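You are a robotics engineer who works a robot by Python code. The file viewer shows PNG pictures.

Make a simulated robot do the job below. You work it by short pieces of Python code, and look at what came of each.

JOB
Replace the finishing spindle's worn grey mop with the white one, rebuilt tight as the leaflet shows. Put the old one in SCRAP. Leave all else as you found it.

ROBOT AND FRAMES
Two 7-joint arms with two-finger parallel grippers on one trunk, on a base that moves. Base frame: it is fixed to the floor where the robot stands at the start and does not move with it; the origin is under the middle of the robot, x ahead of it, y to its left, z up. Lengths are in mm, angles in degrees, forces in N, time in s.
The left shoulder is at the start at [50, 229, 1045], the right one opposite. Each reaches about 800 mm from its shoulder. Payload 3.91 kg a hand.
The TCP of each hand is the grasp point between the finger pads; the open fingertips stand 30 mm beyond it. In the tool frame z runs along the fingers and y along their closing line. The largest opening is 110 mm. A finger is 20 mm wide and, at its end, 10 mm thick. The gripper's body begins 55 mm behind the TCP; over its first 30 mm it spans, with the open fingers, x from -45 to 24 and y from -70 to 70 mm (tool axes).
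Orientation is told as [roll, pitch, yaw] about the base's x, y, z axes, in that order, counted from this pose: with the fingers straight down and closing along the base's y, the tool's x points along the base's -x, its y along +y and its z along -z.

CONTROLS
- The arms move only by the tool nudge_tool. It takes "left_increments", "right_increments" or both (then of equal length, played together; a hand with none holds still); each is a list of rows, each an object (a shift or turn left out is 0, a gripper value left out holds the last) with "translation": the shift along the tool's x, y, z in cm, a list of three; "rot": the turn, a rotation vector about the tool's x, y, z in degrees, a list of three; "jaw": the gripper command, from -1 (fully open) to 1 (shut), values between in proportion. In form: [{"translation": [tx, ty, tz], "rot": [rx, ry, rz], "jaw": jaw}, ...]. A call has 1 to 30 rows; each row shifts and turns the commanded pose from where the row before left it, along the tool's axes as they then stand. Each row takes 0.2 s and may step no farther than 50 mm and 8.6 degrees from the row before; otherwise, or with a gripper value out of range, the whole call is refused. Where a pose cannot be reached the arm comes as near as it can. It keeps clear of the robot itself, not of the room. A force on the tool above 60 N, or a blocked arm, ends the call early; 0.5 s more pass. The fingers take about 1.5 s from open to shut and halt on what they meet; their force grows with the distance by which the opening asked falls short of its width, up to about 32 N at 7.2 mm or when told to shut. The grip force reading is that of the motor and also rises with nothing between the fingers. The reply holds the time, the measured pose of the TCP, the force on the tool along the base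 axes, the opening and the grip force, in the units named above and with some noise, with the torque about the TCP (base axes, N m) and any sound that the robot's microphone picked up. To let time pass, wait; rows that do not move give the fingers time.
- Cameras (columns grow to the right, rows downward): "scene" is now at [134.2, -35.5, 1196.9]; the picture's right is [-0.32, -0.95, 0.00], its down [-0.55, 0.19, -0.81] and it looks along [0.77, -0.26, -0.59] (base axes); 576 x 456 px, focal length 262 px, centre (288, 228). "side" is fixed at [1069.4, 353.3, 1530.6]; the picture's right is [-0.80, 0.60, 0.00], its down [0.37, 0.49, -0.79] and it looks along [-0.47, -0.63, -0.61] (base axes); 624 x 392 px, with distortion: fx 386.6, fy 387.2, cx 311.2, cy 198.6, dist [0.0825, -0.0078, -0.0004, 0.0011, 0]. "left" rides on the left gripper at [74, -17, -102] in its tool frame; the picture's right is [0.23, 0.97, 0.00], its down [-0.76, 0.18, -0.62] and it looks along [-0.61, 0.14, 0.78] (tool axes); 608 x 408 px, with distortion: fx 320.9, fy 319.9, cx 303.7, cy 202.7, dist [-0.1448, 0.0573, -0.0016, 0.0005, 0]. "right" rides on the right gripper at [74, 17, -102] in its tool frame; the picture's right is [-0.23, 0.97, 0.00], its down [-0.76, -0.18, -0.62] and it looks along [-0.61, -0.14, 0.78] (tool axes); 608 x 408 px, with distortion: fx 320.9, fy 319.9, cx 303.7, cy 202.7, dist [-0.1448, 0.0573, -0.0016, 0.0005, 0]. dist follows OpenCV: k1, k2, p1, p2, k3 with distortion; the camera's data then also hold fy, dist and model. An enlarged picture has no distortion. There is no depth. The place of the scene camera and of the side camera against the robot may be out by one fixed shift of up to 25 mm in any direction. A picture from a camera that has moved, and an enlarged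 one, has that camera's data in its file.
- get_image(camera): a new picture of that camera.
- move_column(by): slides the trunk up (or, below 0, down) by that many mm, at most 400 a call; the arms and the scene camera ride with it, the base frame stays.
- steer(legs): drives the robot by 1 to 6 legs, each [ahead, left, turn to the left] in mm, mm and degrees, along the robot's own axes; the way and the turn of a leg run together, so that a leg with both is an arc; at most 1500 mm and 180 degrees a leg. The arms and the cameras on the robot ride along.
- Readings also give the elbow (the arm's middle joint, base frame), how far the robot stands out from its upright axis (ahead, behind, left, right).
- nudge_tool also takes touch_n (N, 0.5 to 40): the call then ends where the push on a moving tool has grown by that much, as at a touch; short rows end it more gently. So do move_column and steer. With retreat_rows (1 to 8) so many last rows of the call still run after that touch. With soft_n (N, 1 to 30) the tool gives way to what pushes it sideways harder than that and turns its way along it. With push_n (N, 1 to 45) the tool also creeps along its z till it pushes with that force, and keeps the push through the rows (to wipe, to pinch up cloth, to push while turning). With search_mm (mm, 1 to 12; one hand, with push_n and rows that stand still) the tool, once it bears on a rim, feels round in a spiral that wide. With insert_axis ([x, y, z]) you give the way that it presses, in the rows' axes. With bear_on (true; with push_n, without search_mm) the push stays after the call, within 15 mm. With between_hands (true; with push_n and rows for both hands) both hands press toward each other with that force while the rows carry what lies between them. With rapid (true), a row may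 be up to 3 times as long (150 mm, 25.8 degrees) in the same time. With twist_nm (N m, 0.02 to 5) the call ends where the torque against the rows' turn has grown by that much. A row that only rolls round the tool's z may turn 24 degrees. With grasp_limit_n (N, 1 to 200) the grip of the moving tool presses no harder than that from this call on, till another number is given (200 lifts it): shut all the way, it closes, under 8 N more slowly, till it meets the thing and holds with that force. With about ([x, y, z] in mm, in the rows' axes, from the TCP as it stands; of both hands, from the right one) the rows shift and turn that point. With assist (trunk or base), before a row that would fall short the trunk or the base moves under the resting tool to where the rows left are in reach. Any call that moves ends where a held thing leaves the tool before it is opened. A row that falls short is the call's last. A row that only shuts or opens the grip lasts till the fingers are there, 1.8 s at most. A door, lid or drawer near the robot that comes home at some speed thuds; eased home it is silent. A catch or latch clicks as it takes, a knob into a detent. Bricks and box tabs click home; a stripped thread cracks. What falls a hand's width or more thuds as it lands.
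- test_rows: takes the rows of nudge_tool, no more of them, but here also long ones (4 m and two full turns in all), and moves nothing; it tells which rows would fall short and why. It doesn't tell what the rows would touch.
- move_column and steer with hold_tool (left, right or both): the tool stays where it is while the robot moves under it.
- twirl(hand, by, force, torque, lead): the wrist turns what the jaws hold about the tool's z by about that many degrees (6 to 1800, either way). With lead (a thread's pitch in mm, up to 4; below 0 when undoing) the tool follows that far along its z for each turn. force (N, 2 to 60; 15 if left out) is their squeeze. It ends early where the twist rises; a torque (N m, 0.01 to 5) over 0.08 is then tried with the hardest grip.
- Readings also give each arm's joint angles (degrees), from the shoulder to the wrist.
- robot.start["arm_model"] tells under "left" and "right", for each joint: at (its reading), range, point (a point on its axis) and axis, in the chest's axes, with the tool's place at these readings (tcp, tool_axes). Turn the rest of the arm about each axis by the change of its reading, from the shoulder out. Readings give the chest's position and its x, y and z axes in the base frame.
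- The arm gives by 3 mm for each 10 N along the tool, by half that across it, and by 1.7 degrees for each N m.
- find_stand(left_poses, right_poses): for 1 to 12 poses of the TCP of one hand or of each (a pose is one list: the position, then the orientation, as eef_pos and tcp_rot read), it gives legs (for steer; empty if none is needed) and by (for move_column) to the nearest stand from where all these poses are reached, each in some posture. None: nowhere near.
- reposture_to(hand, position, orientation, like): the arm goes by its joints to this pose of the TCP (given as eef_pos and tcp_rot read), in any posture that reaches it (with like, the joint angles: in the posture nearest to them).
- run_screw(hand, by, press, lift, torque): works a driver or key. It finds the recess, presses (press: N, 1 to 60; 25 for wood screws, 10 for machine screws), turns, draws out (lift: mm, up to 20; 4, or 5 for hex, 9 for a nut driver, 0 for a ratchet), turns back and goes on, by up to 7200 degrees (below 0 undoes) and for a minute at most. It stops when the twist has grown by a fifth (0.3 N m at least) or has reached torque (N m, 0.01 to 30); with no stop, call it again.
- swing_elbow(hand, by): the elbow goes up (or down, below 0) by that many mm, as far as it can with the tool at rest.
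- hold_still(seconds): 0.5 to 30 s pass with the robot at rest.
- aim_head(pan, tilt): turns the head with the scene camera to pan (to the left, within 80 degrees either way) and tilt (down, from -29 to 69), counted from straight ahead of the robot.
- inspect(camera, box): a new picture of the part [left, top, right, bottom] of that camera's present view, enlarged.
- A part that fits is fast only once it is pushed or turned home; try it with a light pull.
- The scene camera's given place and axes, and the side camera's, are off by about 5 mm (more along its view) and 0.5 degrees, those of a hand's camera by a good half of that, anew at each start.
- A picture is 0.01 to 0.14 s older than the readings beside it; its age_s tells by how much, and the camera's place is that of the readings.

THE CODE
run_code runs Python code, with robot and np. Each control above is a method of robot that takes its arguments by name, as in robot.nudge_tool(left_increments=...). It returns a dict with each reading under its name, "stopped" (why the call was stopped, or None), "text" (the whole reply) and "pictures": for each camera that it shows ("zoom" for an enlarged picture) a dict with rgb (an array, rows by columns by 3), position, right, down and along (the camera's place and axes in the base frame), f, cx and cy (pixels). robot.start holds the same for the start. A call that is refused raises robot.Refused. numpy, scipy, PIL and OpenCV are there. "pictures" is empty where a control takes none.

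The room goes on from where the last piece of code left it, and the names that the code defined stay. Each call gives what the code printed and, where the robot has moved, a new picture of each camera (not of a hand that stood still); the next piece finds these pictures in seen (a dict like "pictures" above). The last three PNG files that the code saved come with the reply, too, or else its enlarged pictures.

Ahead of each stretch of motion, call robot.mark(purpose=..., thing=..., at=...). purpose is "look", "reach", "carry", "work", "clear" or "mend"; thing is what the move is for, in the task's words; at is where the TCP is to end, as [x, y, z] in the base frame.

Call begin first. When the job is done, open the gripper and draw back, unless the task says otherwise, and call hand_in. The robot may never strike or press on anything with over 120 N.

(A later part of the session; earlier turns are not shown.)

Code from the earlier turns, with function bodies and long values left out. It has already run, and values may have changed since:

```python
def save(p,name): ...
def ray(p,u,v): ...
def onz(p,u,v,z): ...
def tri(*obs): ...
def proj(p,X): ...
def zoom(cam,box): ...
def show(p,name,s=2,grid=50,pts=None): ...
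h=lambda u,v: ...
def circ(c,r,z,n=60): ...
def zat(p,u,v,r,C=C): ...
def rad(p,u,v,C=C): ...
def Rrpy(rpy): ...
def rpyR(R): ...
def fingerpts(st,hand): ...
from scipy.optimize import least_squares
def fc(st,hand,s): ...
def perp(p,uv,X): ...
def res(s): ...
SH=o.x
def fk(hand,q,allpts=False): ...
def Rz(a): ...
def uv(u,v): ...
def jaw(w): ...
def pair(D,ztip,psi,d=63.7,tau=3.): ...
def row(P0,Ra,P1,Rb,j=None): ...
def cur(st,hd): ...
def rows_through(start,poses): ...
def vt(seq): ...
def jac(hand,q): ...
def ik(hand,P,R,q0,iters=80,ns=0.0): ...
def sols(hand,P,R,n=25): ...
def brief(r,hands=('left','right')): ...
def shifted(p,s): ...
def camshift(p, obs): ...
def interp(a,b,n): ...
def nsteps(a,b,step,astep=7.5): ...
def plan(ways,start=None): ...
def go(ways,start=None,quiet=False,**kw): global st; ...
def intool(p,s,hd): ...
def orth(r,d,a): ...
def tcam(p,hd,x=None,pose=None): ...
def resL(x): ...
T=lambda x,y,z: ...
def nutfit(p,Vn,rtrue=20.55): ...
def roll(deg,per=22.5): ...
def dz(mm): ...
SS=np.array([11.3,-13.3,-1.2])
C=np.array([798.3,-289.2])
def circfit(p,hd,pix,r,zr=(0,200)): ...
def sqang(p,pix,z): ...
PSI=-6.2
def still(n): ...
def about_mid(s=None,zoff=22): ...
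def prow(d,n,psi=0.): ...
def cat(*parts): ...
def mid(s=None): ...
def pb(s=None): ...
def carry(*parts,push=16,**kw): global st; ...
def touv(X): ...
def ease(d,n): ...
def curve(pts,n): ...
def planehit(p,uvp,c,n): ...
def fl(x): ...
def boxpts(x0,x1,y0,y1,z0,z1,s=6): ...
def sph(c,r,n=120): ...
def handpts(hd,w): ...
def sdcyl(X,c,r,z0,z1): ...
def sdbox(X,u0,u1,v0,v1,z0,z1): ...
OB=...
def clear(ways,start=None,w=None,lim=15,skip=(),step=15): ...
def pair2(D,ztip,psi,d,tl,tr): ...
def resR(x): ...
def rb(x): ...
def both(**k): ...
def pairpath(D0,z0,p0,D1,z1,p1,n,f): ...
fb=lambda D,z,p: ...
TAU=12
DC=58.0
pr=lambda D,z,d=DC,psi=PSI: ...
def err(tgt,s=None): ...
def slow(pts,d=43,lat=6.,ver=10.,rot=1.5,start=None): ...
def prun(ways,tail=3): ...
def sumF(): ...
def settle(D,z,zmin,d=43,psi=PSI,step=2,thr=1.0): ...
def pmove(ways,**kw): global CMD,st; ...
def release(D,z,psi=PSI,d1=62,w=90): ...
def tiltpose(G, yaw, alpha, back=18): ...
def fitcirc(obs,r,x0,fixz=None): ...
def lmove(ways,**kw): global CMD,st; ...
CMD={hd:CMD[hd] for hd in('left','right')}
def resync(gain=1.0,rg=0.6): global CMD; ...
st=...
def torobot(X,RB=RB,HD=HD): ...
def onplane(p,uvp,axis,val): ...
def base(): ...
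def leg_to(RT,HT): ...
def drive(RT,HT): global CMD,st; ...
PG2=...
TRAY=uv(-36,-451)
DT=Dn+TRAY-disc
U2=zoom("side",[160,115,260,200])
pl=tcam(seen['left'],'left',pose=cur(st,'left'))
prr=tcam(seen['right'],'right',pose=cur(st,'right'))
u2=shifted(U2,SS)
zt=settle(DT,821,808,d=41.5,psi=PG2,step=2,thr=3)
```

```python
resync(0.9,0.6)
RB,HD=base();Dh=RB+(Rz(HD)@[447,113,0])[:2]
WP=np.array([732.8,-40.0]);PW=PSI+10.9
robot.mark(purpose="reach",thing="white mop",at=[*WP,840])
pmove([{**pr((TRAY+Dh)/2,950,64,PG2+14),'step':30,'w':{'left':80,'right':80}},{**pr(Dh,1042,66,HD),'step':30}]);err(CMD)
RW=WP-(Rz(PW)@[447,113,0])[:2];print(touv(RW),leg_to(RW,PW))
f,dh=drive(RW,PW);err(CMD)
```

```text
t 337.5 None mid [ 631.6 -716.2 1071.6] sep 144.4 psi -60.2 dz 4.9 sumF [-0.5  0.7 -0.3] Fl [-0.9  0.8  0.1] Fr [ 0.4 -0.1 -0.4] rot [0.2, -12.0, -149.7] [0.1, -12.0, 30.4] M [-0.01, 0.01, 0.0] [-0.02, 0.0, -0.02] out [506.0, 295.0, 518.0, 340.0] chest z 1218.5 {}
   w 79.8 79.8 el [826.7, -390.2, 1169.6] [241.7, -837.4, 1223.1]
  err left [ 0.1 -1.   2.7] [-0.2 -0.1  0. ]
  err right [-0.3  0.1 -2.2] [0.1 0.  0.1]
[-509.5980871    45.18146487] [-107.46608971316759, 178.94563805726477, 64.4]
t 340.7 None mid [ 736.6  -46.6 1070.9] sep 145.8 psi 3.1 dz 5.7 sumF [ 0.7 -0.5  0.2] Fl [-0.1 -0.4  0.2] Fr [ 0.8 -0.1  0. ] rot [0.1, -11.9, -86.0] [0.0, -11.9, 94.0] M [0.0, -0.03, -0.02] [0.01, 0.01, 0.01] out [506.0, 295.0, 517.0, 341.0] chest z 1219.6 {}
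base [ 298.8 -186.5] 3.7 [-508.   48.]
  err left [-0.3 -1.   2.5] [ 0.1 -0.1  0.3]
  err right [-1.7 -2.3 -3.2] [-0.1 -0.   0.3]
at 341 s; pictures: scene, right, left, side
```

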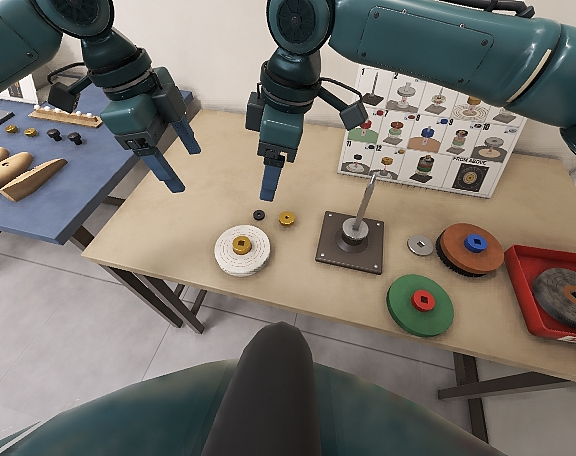

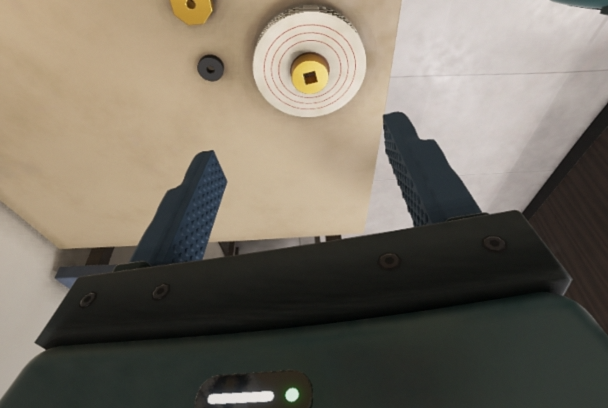

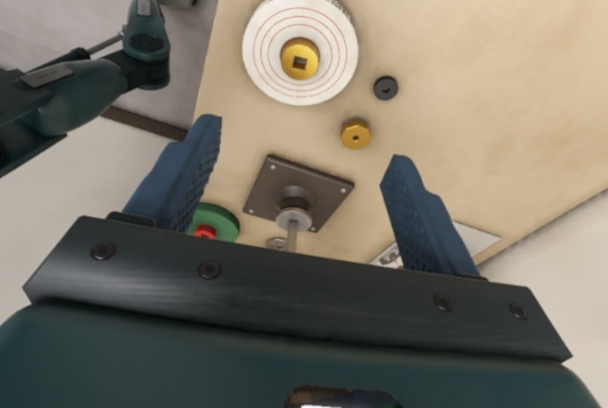

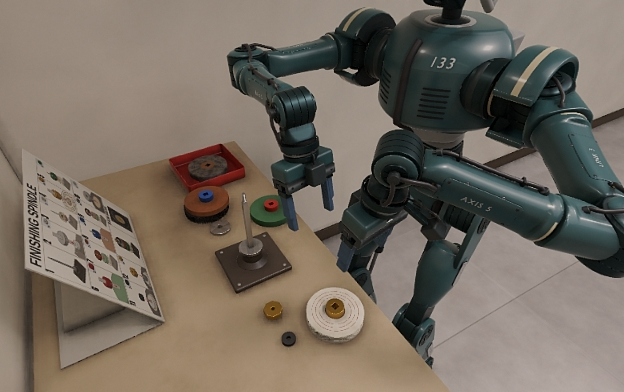

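```python
from scipy.ndimage import map_coordinates,gaussian_filter
def occl(p,hd,X,w):
    """True where a 3D point is hidden by the hand's own body or fingers (p carries 'pose')"""
    P,R=p['pose'];o=R.T@(np.array(p['position'])-P);Y=(X-P)@R;out=np.zeros(len(X),bool)
    for t in np.linspace(0.1,0.97,60):
        Q=o+(Y-o)*t
        out|=(Q[:,0]<28)&(Q[:,2]<-46)
        out|=(np.abs(Q[:,0])<13)&(np.abs(Q[:,1])>w/2-3)&(np.abs(Q[:,1])<w/2+18)&(Q[:,2]<33)
    return out
def autocirc(p,c0,r,mode='edge',rng_=3.0,hd=None,fixz=False,it=3,dbg=None,tilt=False,keep=None):
    img=gaussian_filter(p['rgb'].astype(float),(1,1,0));H,W_=img.shape[:2];x=np.array(list(c0)+[0,0],float)
    t=np.linspace(0,2*np.pi,120,endpoint=False);U=np.stack([np.cos(t),np.sin(t),0*t],1)
    def pts(x,rr,U=U): 
        V=U*rr;V=V.copy();V[:,2]=V[:,0]*x[3]+V[:,1]*x[4];return x[:3]+V
    for k in range(it):
        ok=np.ones(len(t),bool)
        if hd: ok&=~occl(p,hd,pts(x,r),st[hd+'_gripper_width'])
        if keep is not None: ok&=keep(U)
        s=np.linspace(-rng_,rng_,61)/(1+k*0.7)
        uvs=np.stack([proj(p,pts(x,r+d)) for d in s],1)
        ok&=((uvs[...,0]>1)&(uvs[...,0]<W_-2)&(uvs[...,1]>1)&(uvs[...,1]<H-2)).all(1)
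        col=np.stack([map_coordinates(img[...,c],[uvs[...,1],uvs[...,0]],order=1) for c in range(3)],-1)
        sc=np.linalg.norm(np.gradient(col,axis=1),axis=2) if mode=='edge' else col[...,0]-col[...,1]
        j=sc.argmax(1);ok&=(j>1)&(j<59);obs=uvs[np.arange(len(t)),j][ok]
        rays=[ray(p,*q) for q in obs];O=np.array([a for a,b in rays]);Dd=np.array([b for a,b in rays])
        def f(y):
            xx=np.array([y[0],y[1],c0[2] if fixz else y[2],y[3] if tilt else 0,y[4] if tilt else 0]);n=np.array([-xx[3],-xx[4],1])
            Hh=O+Dd*(((xx[:3]-O)@n)/(Dd@n))[:,None];return np.r_[np.linalg.norm(Hh-xx[:3],axis=1)-r,1e-4*(y[2]-c0[2]),1e-2*y[3:]]
        o=least_squares(f,x,loss='cauchy',f_scale=0.25,x_scale=[1,1,1,.02,.02]);x=o.x
        if fixz:x[2]=c0[2]
        if not tilt:x[3:]=0
    if dbg: show(p,dbg,grid=0,pts=obs)
    res=np.abs(o.fun[:-3]);return (x if tilt else x[:3]).round(3 if tilt else 1),int((res<0.4).sum()),len(res)
def hcam(hd,X,rad_,pose=None):
    """zoomed hand picture round the 3D point X, with the calibrated camera on the given (default: commanded) pose"""
    pose=pose or CMD[hd];full=tcam(robot.get_image(camera=hd)['pictures'][hd],hd,pose=pose)
    q=proj(full,circ(X,rad_,X[2]));b=[max(0,q[:,0].min()-12),max(0,q[:,1].min()-12),min(608,q[:,0].max()+12),min(408,q[:,1].max()+12)]
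    p=tcam(zoom(hd,b),hd,pose=pose);p['pose']=pose;return p
resync(0.8,0.6)
OB['stack']=lambda X:sdcyl(X,C,29,850,861)
pmove([{**pr(WP,900,67,PW),'step':32},{**pr(WP,846,67,PW),'step':16},{**pr(WP,846,67,PW),'n':1}]);err(CMD)
for hd,n in(('left','a.png'),('right','b.png')):
    p=hcam(hd,[*WP,825],62);print(hd,autocirc(p,[*WP,825],50.0,'ridge',3.8,hd,dbg=n))
```

```text
t 342.9 None mid [732.8 -40.2 875.6] sep 145.8 psi 5.0 dz 1.7 sumF [-0.4 -0.5  0.1] Fl [-0.1 -0.3 -0.2] Fr [-0.3 -0.2  0.3] rot [-0.1, -11.9, -85.5] [0.1, -12.0, 94.5] M [0.01, 0.0, -0.01] [0.02, -0.01, 0.02] out [503.0, 295.0, 515.0, 327.0] chest z 1219.5 {}
   w 79.8 79.8 el [501.4, 271.2, 1096.0] [653.7, -434.8, 1119.4]
  err left [-0.4 -0.6  1.1] [ 0.1  0.1 -0.2]
  err right [ 0.3  0.2 -0.6] [-0.   0.1 -0.2]
left (array([735.3, -38.2, 822.2]), 57, 57)
right (array([733.8, -39.3, 823.7]), 50, 50)
at 343 s; pictures: scene, right, left, side, a.png, b.png
```

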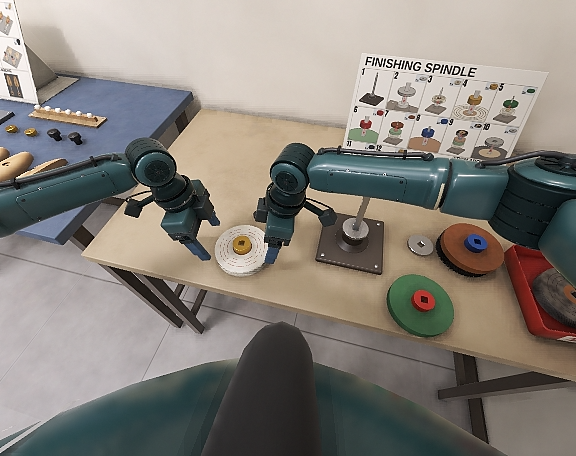

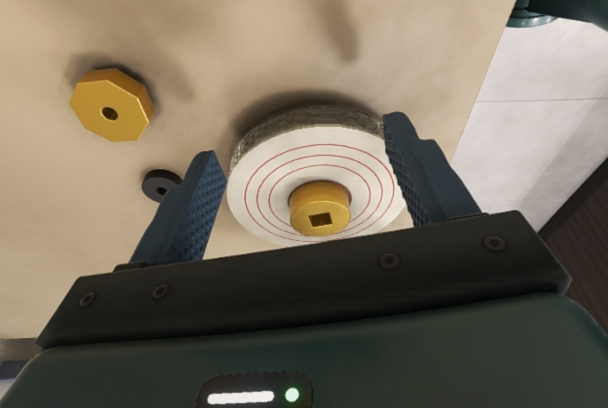

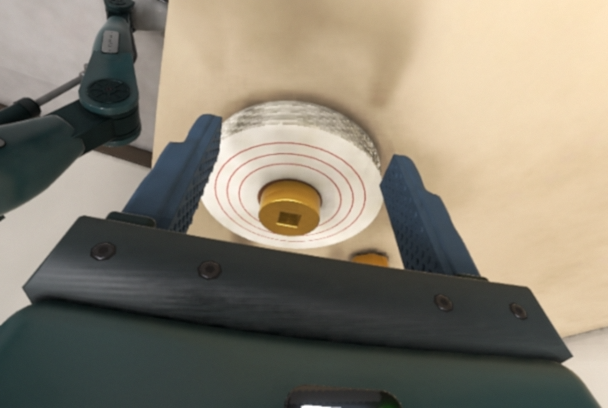

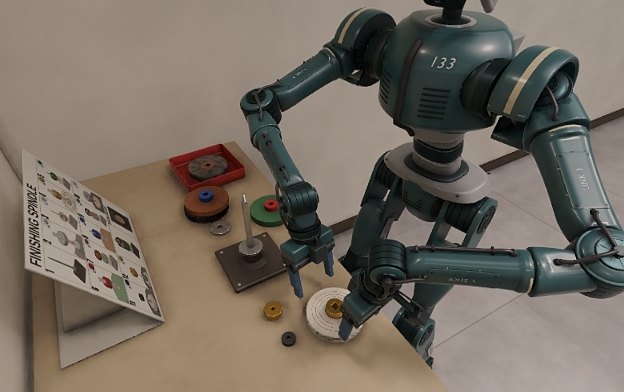

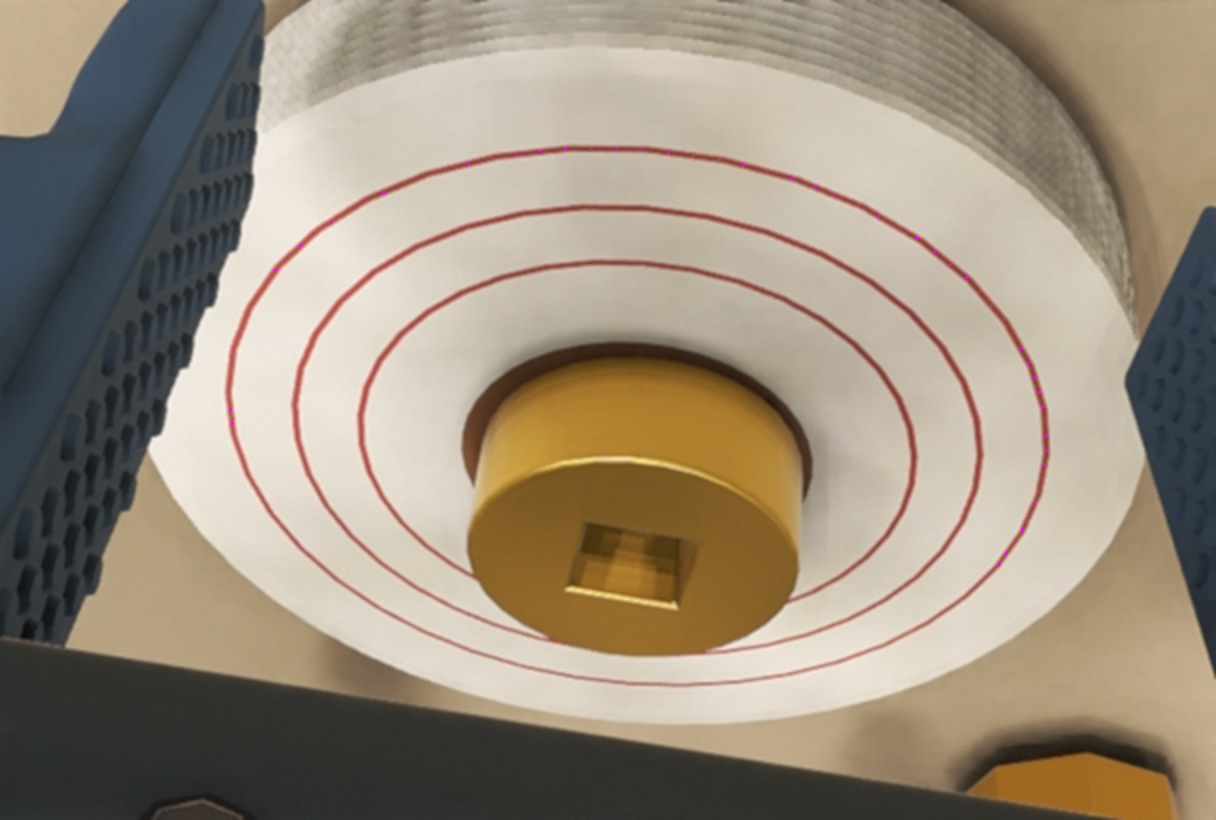

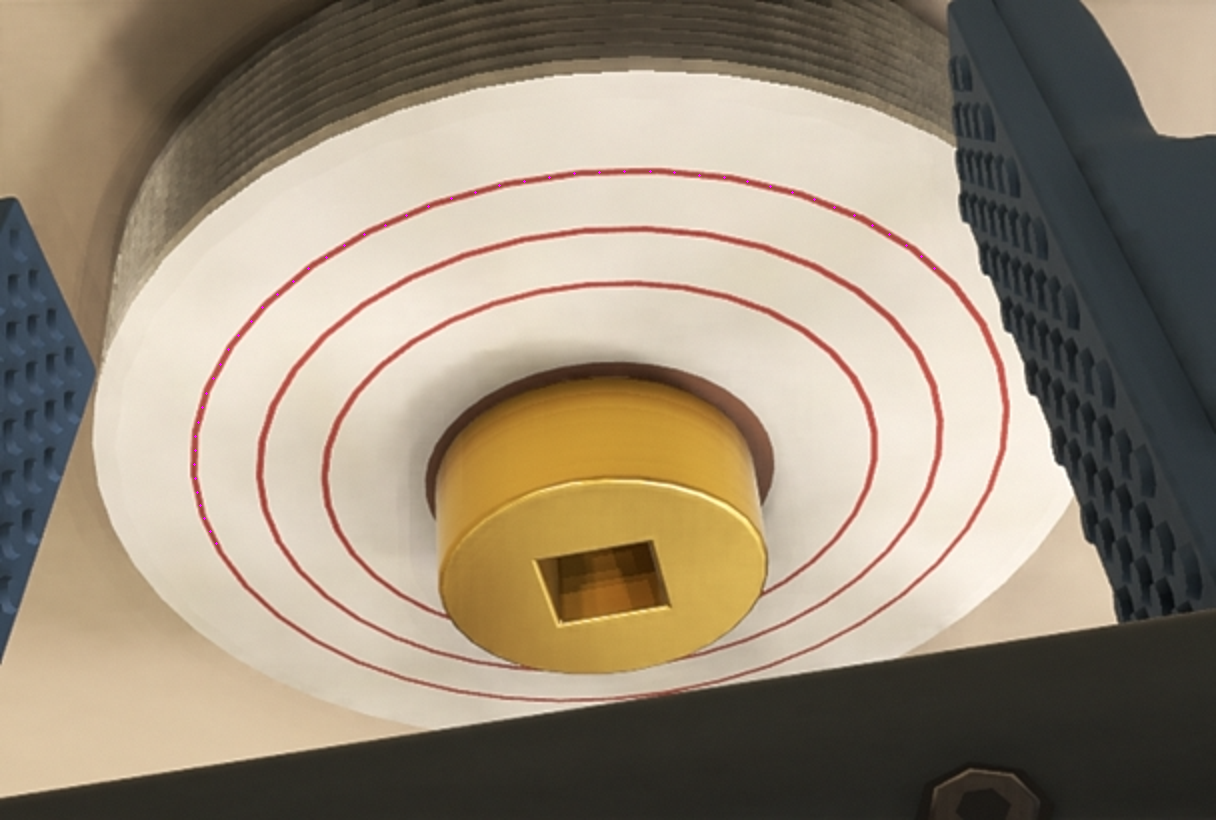

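```python
def fixcmd(seenL,seenR,true):
    global CMD
    CMD={'left':(CMD['left'][0]+np.array(true)-seenL,CMD['left'][1]),'right':(CMD['right'][0]+np.array(true)-seenR,CMD['right'][1])}
WP=np.array([734.5,-38.8]);fixcmd([735.3,-38.2,822.2],[733.8,-39.3,823.7],[*WP,823.8])
DQ=47.5
pmove([{**pr(WP,810,68,PW),'step':10,'w':{'left':70,'right':70}},{**pr(WP,810,61.5,PW),'n':3},{**pr(WP,810,DQ,PW),'n':6},{**pr(WP,810,DQ,PW),'n':2}]);print(st['left_grip_force'],st['right_grip_force'])
robot.mark(purpose="carry",thing="white mop with the yellow spacer",at=[*C,900])
prun(slow([(WP,810,PW),(WP,828,PW)],d=DQ,ver=6))
V1=hcam('left',[*WP,842],62,cur(st,'left'));V2=hcam('right',[*WP,842],62,cur(st,'right'))
print(autocirc(V1,[*WP,841],50.0,'ridge',3.8,'left',dbg='a.png',tilt=True),autocirc(V2,[*WP,841],50.0,'ridge',3.8,'right',dbg='b.png',tilt=True))
```

```text
t 345.9 None mid [735.3 -38.4 837.5] sep 133.5 psi 4.8 dz -3.0 sumF [-2.4 -1.6  7.2] Fl [-3.54 23.19  3.12] Fr [  1.19 -24.76   4.09] rot [-0.4, -9.7, -86.1] [0.1, -9.7, 95.4] M [0.55, 0.17, -0.81] [-0.63, 0.06, 0.56] out [506.0, 295.0, 499.0, 306.0] chest z 1220.4 {}
   w 70.5 69.6 el [510.8, 255.5, 1079.4] [653.1, -411.2, 1107.9]
0.4 0.1
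t 347.4 None mid [736.4 -37.6 854. ] sep 130.5 psi 4.9 dz 1.2 sumF [ 0.3 -0.4 -1.8] Fl [-1.3  23.91 -0.8 ] Fr [  1.57 -24.3   -1.05] rot [-0.2, -9.5, -85.9] [0.0, -9.4, 95.7] M [0.71, 0.08, -0.58] [-0.69, -0.07, 0.7] out [508.0, 295.0, 502.0, 307.0] chest z 1219.3 {}
   w 70.4 69.7 el [510.1, 258.1, 1087.7] [653.2, -409.9, 1113.8]
Traceback (most recent call last):
  File "code88", line 11, in <module>
    print(autocirc(V1,[*WP,841],50.0,'ridge',3.8,'left',dbg='a.png',tilt=True),autocirc(V2,[*WP,841],50.0,'ridge',3.8,'right',dbg='b.png',tilt=True))
                                                                               ~~~~~~~~^^^^^^^^^^^^^^^^^^^^^^^^^^^^^^^^^^^^^^^^^^^^^^^^^^^^^^^^^^^^^
  File "code87", line 30, in autocirc
    o=least_squares(f,x,loss='cauchy',f_scale=0.25,x_scale=[1,1,1,.02,.02]);x=o.x
  File "code87", line 29, in f
    Hh=O+Dd*(((xx[:3]-O)@n)/(Dd@n))[:,None];return np.r_[np.linalg.norm(Hh-xx[:3],axis=1)-r,1e-4*(y[2]-c0[2]),1e-2*y[3:]]
               ~~~~~~^~
ValueError: operands could not be broadcast together with shapes (3,) (0,)
at 347 s; pictures: scene, right, left, side, a.png
```

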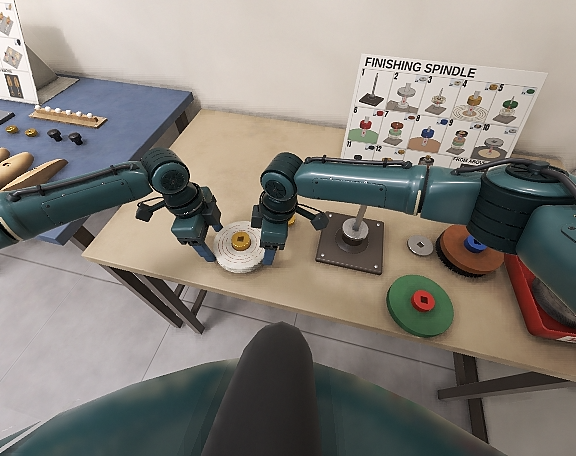

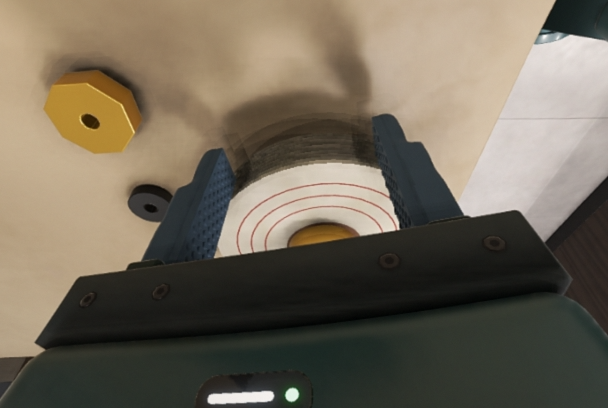

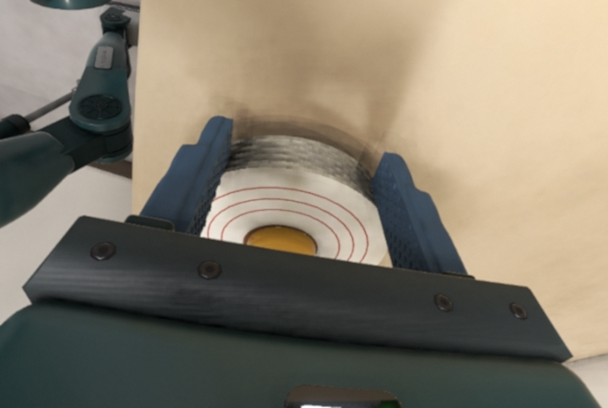

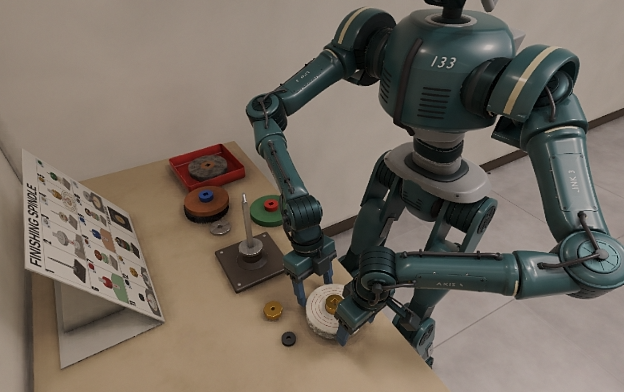

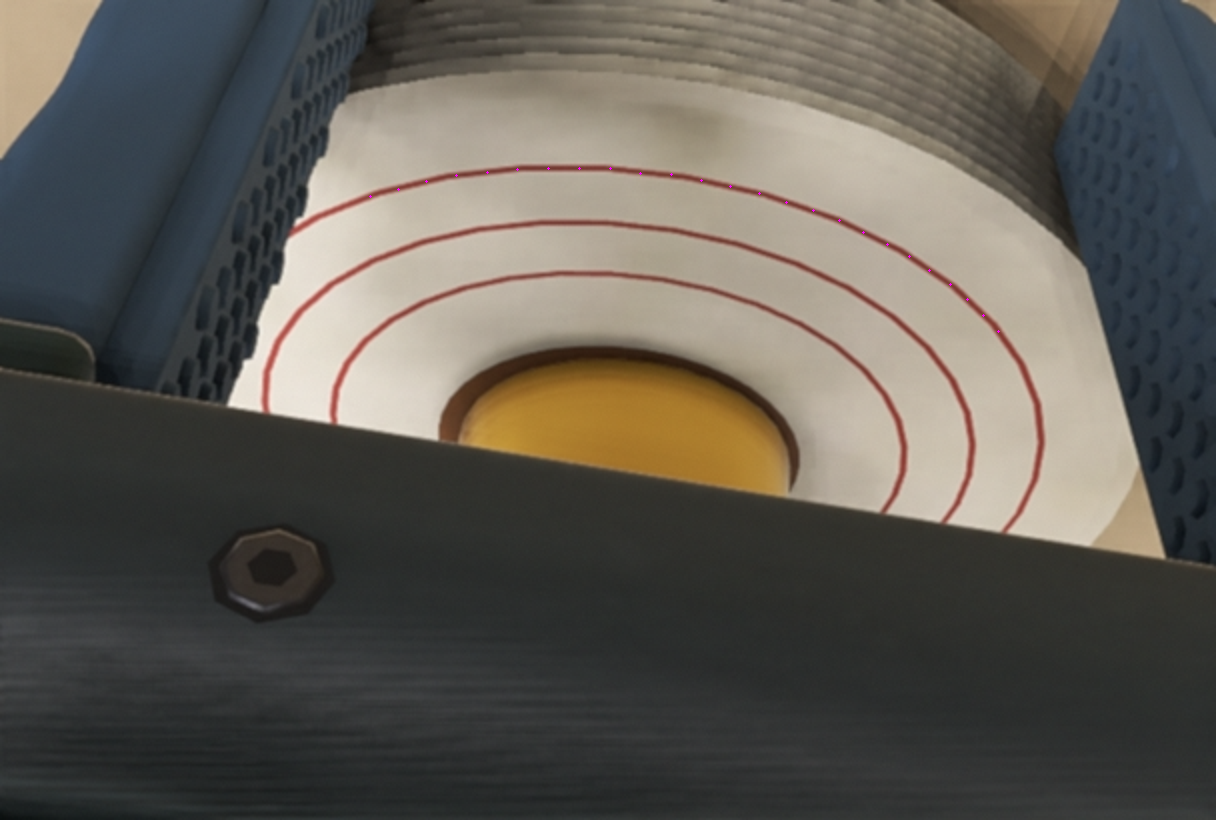

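```python
TOE={'left':0.,'right':0.};DZ={'left':0.,'right':0.}
def pr(D,z,d=DC,psi=PSI):
    o=pair(D,z,psi,d,TAU);k=float(np.clip((61.5-d)/14.,0,1))
    for hd in o:
        P,R=o[hd];tip=P+R@[-10,0,30];Q=Rz(TOE[hd]*k);o[hd]=(tip+Q@(P-tip)+[0,0,DZ[hd]*k],Q@R)
    return o
TOE={'left':-0.9,'right':1.05}
pmove([{**pr(WP,829,DQ,PW),'n':2},{**pr(WP,829,DQ,PW),'n':3}])
```

```text
t 348.5 None mid [736.5 -38.  854.2] sep 129.8 psi 4.4 dz 0.7 sumF [ 0.5 -0.1 -2.3] Fl [-1.55 23.32 -0.97] Fr [  2.04 -23.45  -1.34] rot [-0.3, -9.8, -86.0] [0.1, -9.6, 96.0] M [0.67, 0.09, -0.31] [-0.68, -0.1, 0.32] out [508.0, 295.0, 502.0, 308.0] chest z 1219.3 {}
   w 70.4 69.6 el [509.4, 259.5, 1084.6] [653.2, -409.9, 1113.8]
at 349 s; pictures: scene, side
```

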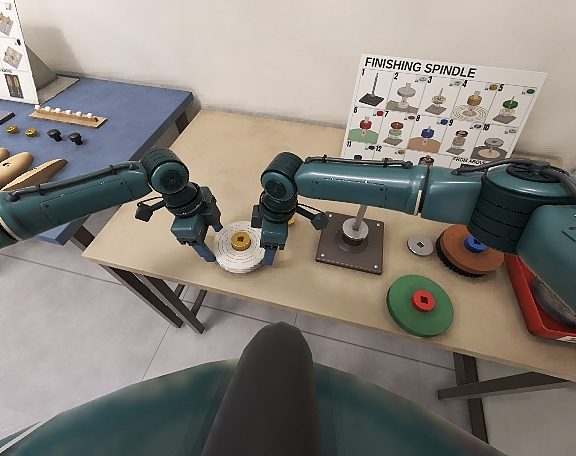

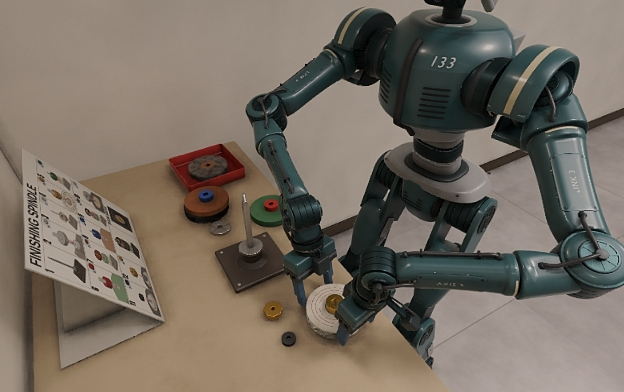

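```python
TOE={'left':-1.75,'right':1.9}
pmove([{**pr(WP,834,DQ,PW),'n':2}])
ok=prun(slow([(WP,834,PW),(WP,1046,PW)],d=DQ,ver=10))
if ok:
    RB,HD=base();t=torobot([*mid()[:2],0],RB,HD);HT=HD-10.9;RT=C-(Rz(HT)@t)[:2];print(t,touv(RT),leg_to(RT,HT))
    f,dh=drive(RT,HT);Dn=f(WP);PS=PW+dh;print(Dn,PS)
    X1=zoom("scene",[175,115,295,245]);show(X1,'a.png')
    X2=zoom("side",[195,150,295,262]);show(X2,'b.png')
```

```text
t 349.3 None mid [736.9 -38.2 859.2] sep 132.1 psi 5.4 dz 2.4 sumF [-0.6  0.4 -2.6] Fl [-2.1 22.9 -1.2] Fr [  1.5 -22.5  -1.4] rot [0.0, -9.6, -86.3] [-0.2, -9.6, 96.0] M [0.64, 0.09, 0.17] [-0.65, -0.08, -0.05] out [508.0, 295.0, 503.0, 308.0] chest z 1219.3 {}
   w 70.5 69.6 el [506.1, 258.9, 1090.8] [653.0, -414.4, 1114.4]
t 354.6 None mid [ 737.8  -37.9 1072.1] sep 131.0 psi 4.6 dz 1.2 sumF [-0.1 -0.3 -2.2] Fl [-1.67 29.37 -1.03] Fr [  1.53 -29.67  -1.18] rot [-0.1, -9.5, -86.2] [0.0, -9.3, 96.2] M [0.84, 0.09, 0.05] [-0.84, -0.06, 0.04] out [509.0, 295.0, 513.0, 316.0] chest z 1219.0 {}
   w 70.5 69.7 el [535.4, 268.3, 1170.5] [673.8, -424.0, 1221.4]
[447.76134253 119.7545412    0.        ] [-449.78315123 -111.92178906] [45.46677206565819, -164.5290862751286, -10.9]
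t 361.3 None mid [ 799.3 -284.6 1072.9] sep 129.3 psi -5.8 dz 1.0 sumF [-0.5  1.  -2.3] Fl [ 3.7 30.  -1.4] Fr [ -4.2 -29.   -0.9] rot [-0.1, -9.5, -96.8] [0.0, -9.3, 85.6] M [0.87, -0.06, 0.05] [-0.87, 0.02, 0.05] out [508.0, 295.0, 514.0, 316.0] chest z 1219.0 {}
base [ 336.9 -353.8] -6.5 [-452. -114.]
[ 791.93244515 -285.80467766] -5.499999999999999
at 361 s; pictures: scene, right, left, side, a.png, b.png
```

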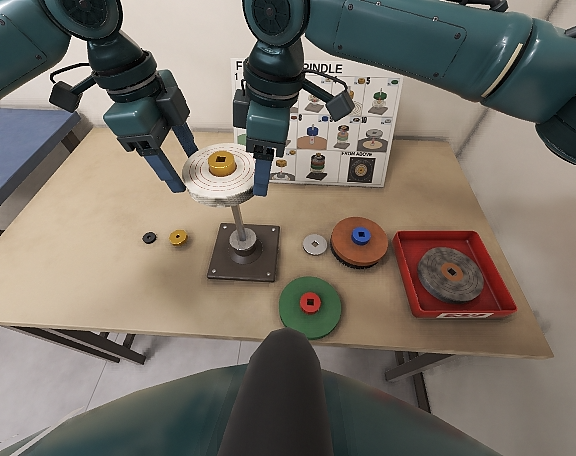

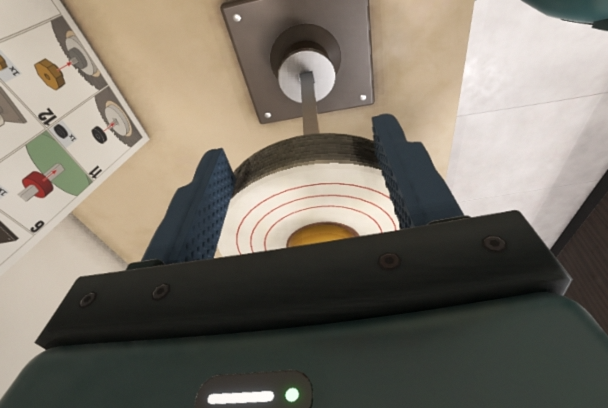

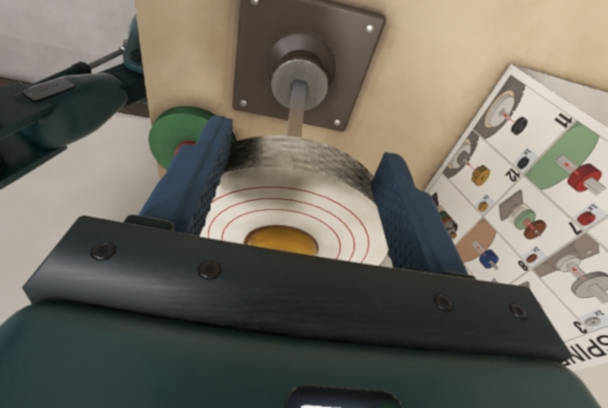

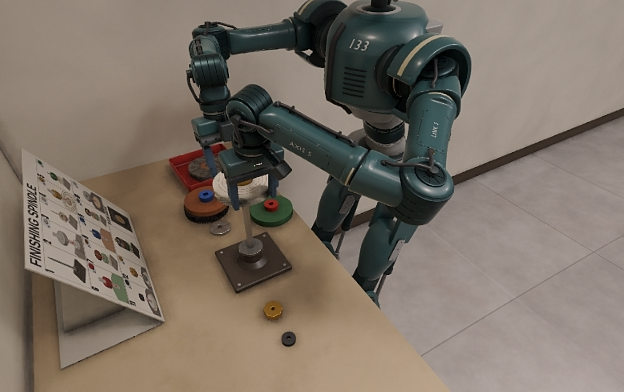

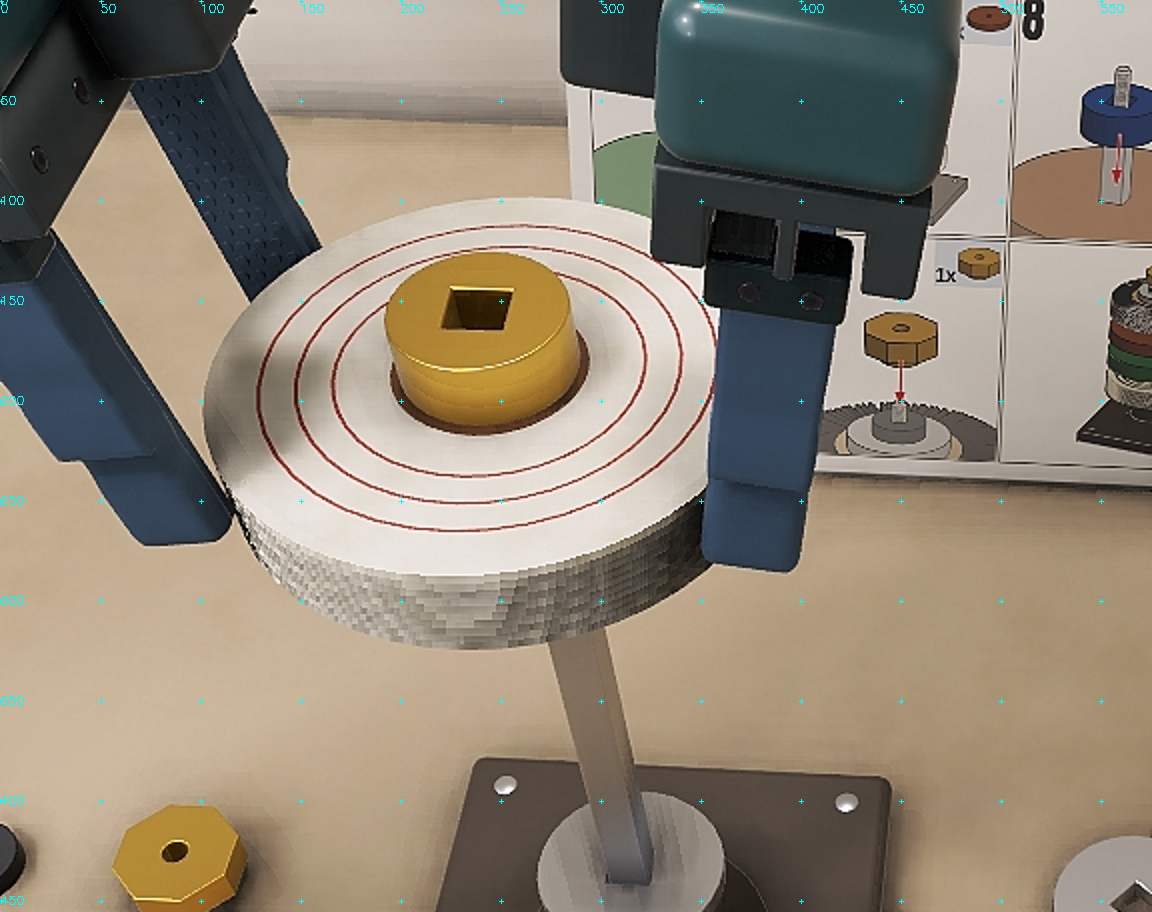

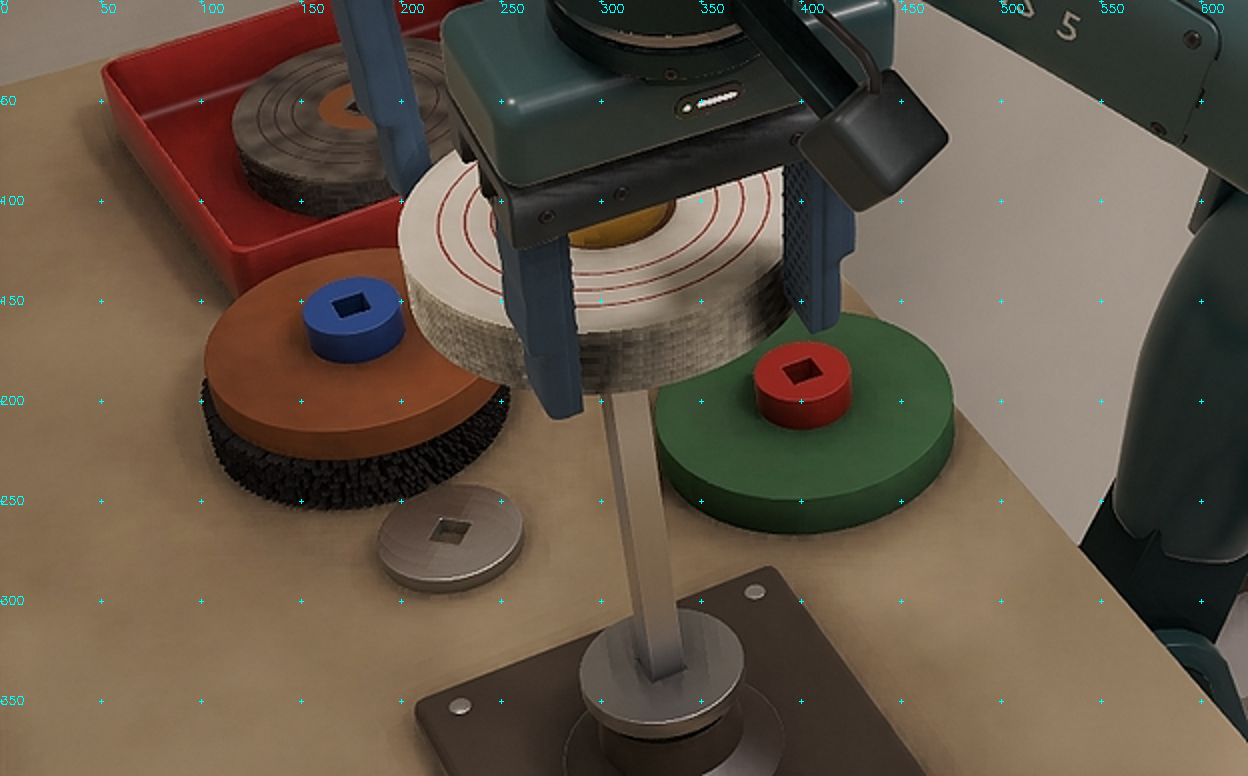

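```python
def shaftline(p,zs,hw=13):
    """lateral offset of the shaft's silhouette middle from the model axis C at heights zs (mm, + to picture's right)"""
    img=gaussian_filter(p['rgb'].astype(float),(0.8,0.8,0));o=np.array(p['position']);a=C-o[:2];a/=np.linalg.norm(a);lat=np.array([a[1],-a[0],0]);out=[]
    for z in zs:
        s=np.linspace(-hw,hw,261);q=proj(p,np.array([*C,z])+np.outer(s,lat))
        col=np.stack([map_coordinates(img[...,c],[q[:,1],q[:,0]],order=1) for c in range(3)],-1);g=np.linalg.norm(np.gradient(col,axis=0),axis=1)
        out.append((s,g))
    return lat,out
def latoff(p,X):
    o=np.array(p['position']);a=C-o[:2];a/=np.linalg.norm(a);lat=np.array([a[1],-a[0]]);return lat,float((np.array(X[:2])-C)@lat)
def pixlat(p,u,v):
    o,d=ray(p,*h(u,v));t=-(d[:2]@(o[:2]-C))/(d[:2]@d[:2]);X=o+t*d;return round(latoff(p,X)[1],2),round(float(X[2]),1)
x1=shifted(X1,SH);x2=shifted(X2,SS)
e1=autocirc(x1,[799,-285,1060.5],50.0,'ridge',4,None,fixz=True,dbg='a.png');print(e1,autocirc(x1,e1[0],42.0,'ridge',3,None,fixz=True),autocirc(x1,e1[0],50.0,'ridge',3,None,tilt=True))
e2=autocirc(x2,[799,-285,1060.5],50.0,'ridge',4,None,fixz=True,dbg='b.png');print(e2,autocirc(x2,e2[0],42.0,'ridge',3,None,fixz=True))
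print('scene shaft',[(pixlat(x1,a,v),pixlat(x1,b,v)) for a,b,v in[(550,607,650),(574,627,750),(599,649,850)]])
print('side shaft',[(pixlat(x2,a,v),pixlat(x2,b,v)) for a,b,v in[(601,647,400),(617,662,520),(633,678,630)]])
print(latoff(x1,e1[0]),latoff(x2,e2[0]))
print('spacer',sqang(x1,[(449,287),(514,288),(508,330),(441,328)],1076))
```

```text
(array([ 800.7, -285.1, 1060.5]), 25, 60) (array([ 802.7, -286.2, 1060.5]), 27, 53) (array([ 8.006680e+02, -2.847500e+02,  1.058296e+03, -4.800000e-02,
        2.800000e-02]), 71, 91)
(array([ 799.5, -281.8, 1060.5]), 52, 84) (array([ 799.5, -281.7, 1060.5]), 54, 79)
scene shaft [((-8.53, 959.8), (6.33, 954.6)), ((-9.29, 915.6), (5.51, 909.8)), ((-9.86, 864.5), (5.16, 857.8))]
side shaft [((-7.08, 980.5), (7.45, 977.9)), ((-7.42, 928.7), (7.31, 925.9)), ((-7.3, 877.8), (7.94, 874.6))]
(array([ 0.24457377, -0.96963069]), -3.3885087786651975) (array([-0.9123226 ,  0.40947219]), 1.9353070882398615)
spacer (array([ 794.8, -285.5, 1076. ]), -2.6, np.float64(14.3))
at 361 s; pictures: a.png, b.png
```

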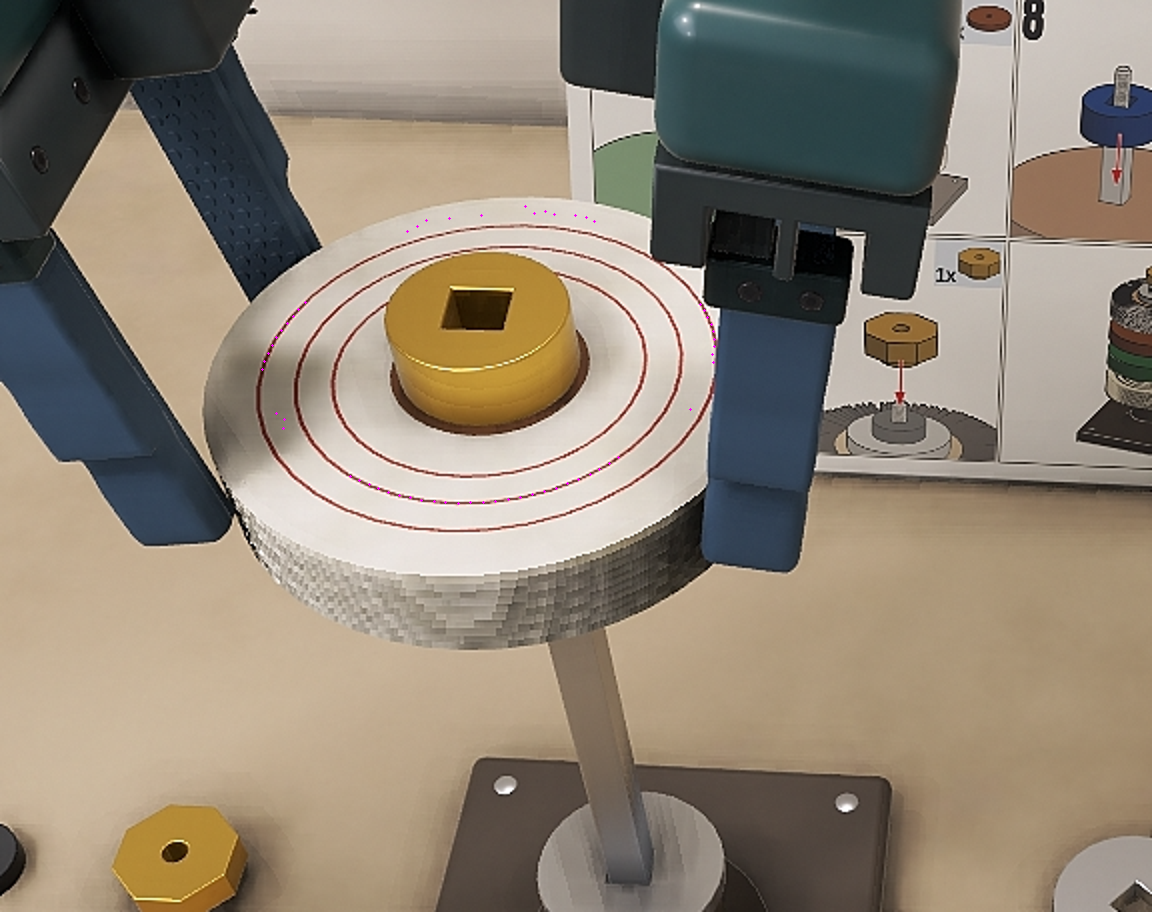

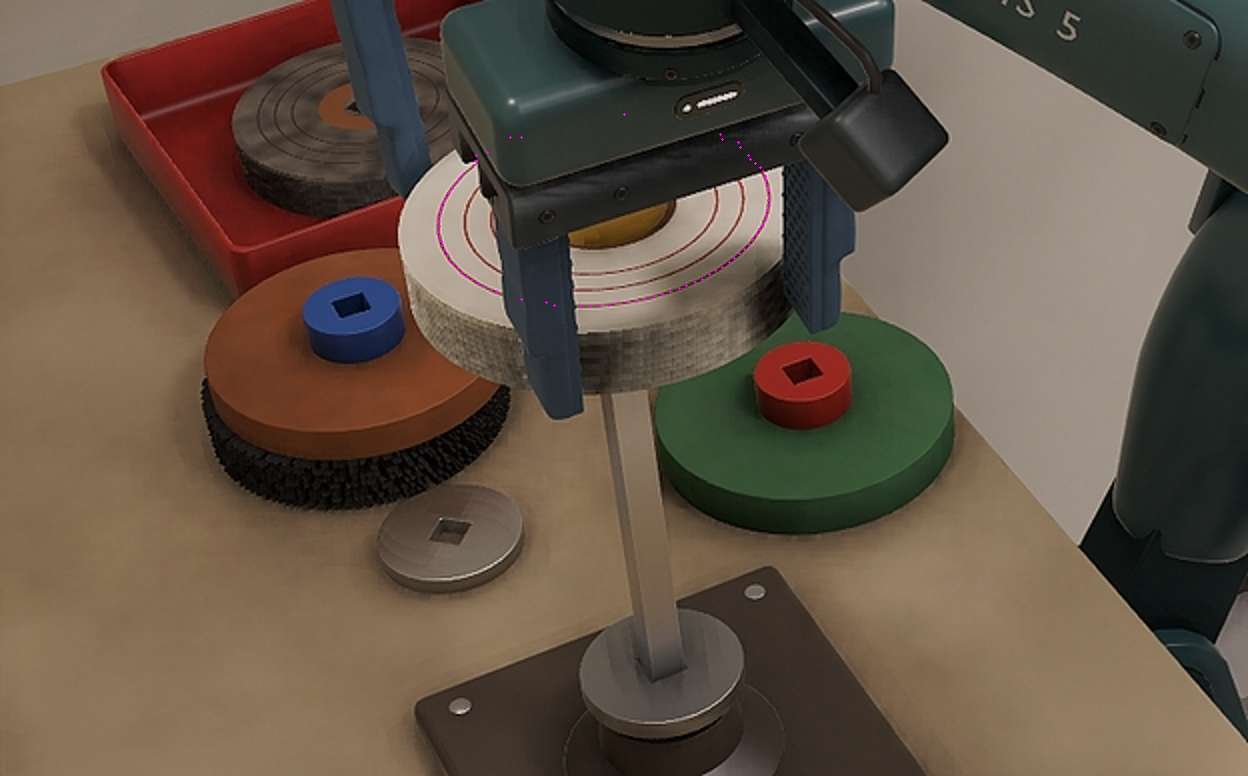

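```python
e1=autocirc(x1,[794,-285,1060.5],50.0,'ridge',3.5,None,fixz=True,dbg='a.png');print(e1,autocirc(x1,e1[0],42.0,'ridge',3,None,fixz=True),autocirc(x1,e1[0],50.0,'ridge',3,None,tilt=True))
print(autocirc(x2,e2[0],50.0,'ridge',2,None,tilt=True,keep=lambda U:U@[0.3,0.95,0]>-0.3))
def solveoff(p1,X1_,s1,p2,X2_,s2):
    l1,o1=latoff(p1,X1_);l2,o2=latoff(p2,X2_);return np.linalg.solve(np.array([l1,l2]),[o1-s1,o2-s2]).round(2)
off=solveoff(x1,e1[0],0.2,x2,e2[0],0.1);print('offset',off,'mid-C',(mid()[:2]-C).round(1))
```

```text
(array([ 794.5, -283.9, 1060.5]), 50, 75) (array([ 794.4, -284.1, 1060.5]), 47, 69) (array([ 7.874450e+02, -2.867760e+02,  1.065692e+03,  3.000000e-03,
        1.100000e-02]), 115, 120)
(array([ 7.972260e+02, -2.864780e+02,  1.056216e+03, -4.000000e-03,
        1.000000e-02]), 60, 63)
offset [1.   6.72] mid-C [1.  4.6]
at 361 s; pictures: a.png
```

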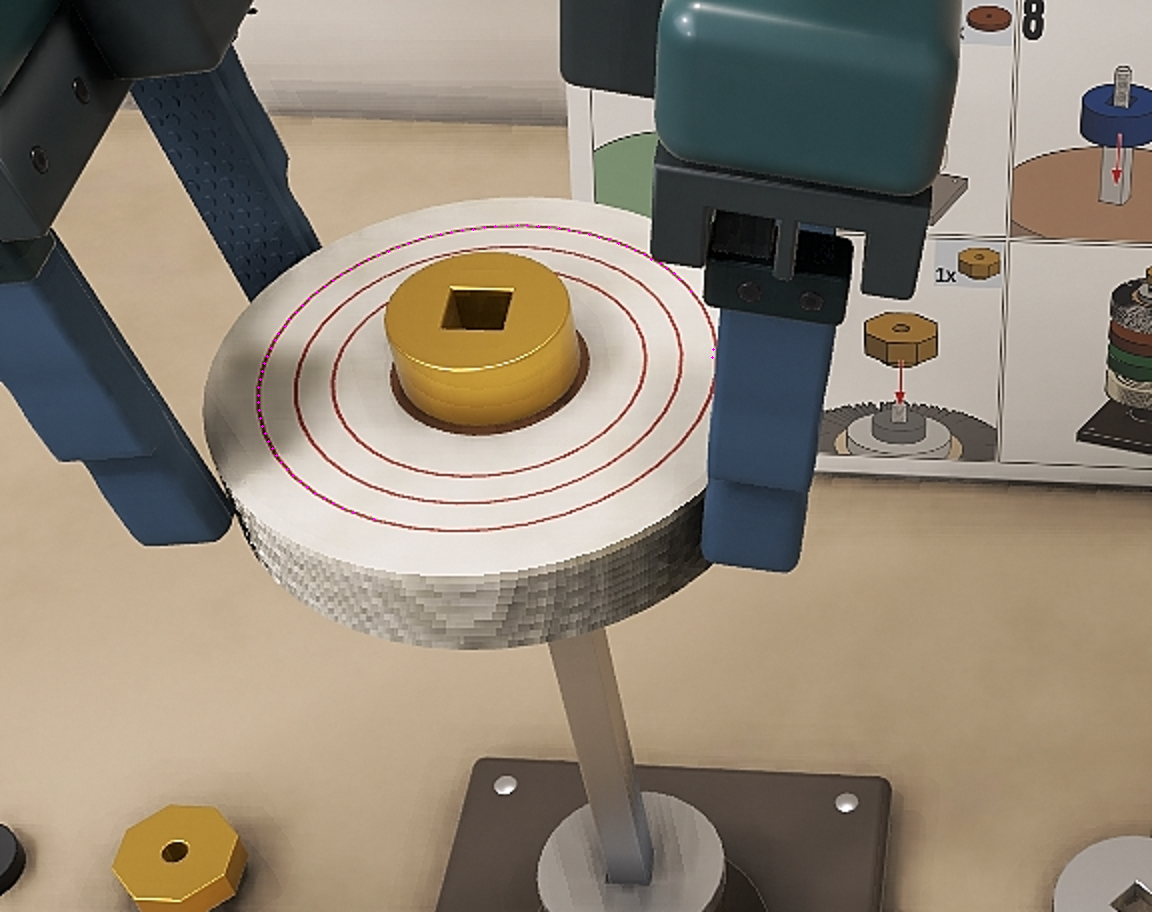

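```python
def tipshots():
    return shifted(zoom("scene",[175,115,295,245]),SH),shifted(zoom("side",[195,150,295,262]),SS)
def shaftoff(p,z0,z1):
    """lateral place of the shaft's silhouette middle, as a line in z"""
    lat,out=shaftline(p,np.linspace(z0,z1,25),hw=12);zz=np.linspace(z0,z1,25);m=[]
    for s,g in out:
        k=int(round(14.75/0.0923));sc=g[:-k]*g[k:];j=np.argmax(sc);m.append((s[j]+s[j+k])/2)
    m=np.array(m);o=least_squares(lambda a:a[0]+a[1]*(zz-1020)-m,[np.median(m),0],loss='cauchy',f_scale=0.15);return o.x,int((np.abs(o.fun)<0.3).sum())
print(shaftoff(x1,868,950),shaftoff(x2,880,975))
D1_=Dn-[1.0,6.4]
prun(slow([(Dn,1046,PS),(D1_,1040,PS),(D1_,1035,PS)],d=DQ,lat=3,ver=4))
x1,x2=tipshots()
e1=autocirc(x1,[793.5,-290.5,1049.5],50.0,'ridge',3.5,None,fixz=True,dbg='a.png');e2=autocirc(x2,[798.5,-288,1049.5],50.0,'ridge',3.5,None,fixz=True,dbg='b.png')
s1=shaftoff(x1,868,935);s2=shaftoff(x2,880,965);print(e1,e2,s1,s2)
print('offset',solveoff(x1,e1[0],s1[0][0]+s1[0][1]*30,x2,e2[0],0.1))
```

```text
(array([-1.05494446e+00,  7.35238068e-04]), 19) (array([ 0.24225885, -0.00434218]), 22)
t 362.9 None mid [ 798.2 -291.7 1061.8] sep 129.6 psi -6.2 dz 1.1 sumF [ 0.2  0.4 -1.8] Fl [ 4.07 29.79 -0.89] Fr [ -3.91 -29.34  -0.95] rot [-0.1, -9.4, -96.8] [0.1, -9.4, 85.6] M [0.85, -0.01, 0.06] [-0.84, 0.06, 0.05] out [508.0, 295.0, 510.0, 324.0] chest z 1219.0 {}
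   w 70.5 69.7 el [660.1, 50.4, 1162.6] [664.2, -658.6, 1216.7]
(array([ 793.3, -291.1, 1049.5]), 55, 72) (array([ 798.1, -289.8, 1049.5]), 51, 75) (array([-0.69509744,  0.00373853]), 16) (array([ 0.1351275 , -0.00568331]), 21)
offset [-0.42 -1.34]
at 363 s; pictures: scene, right, left, side, a.png, b.png
```

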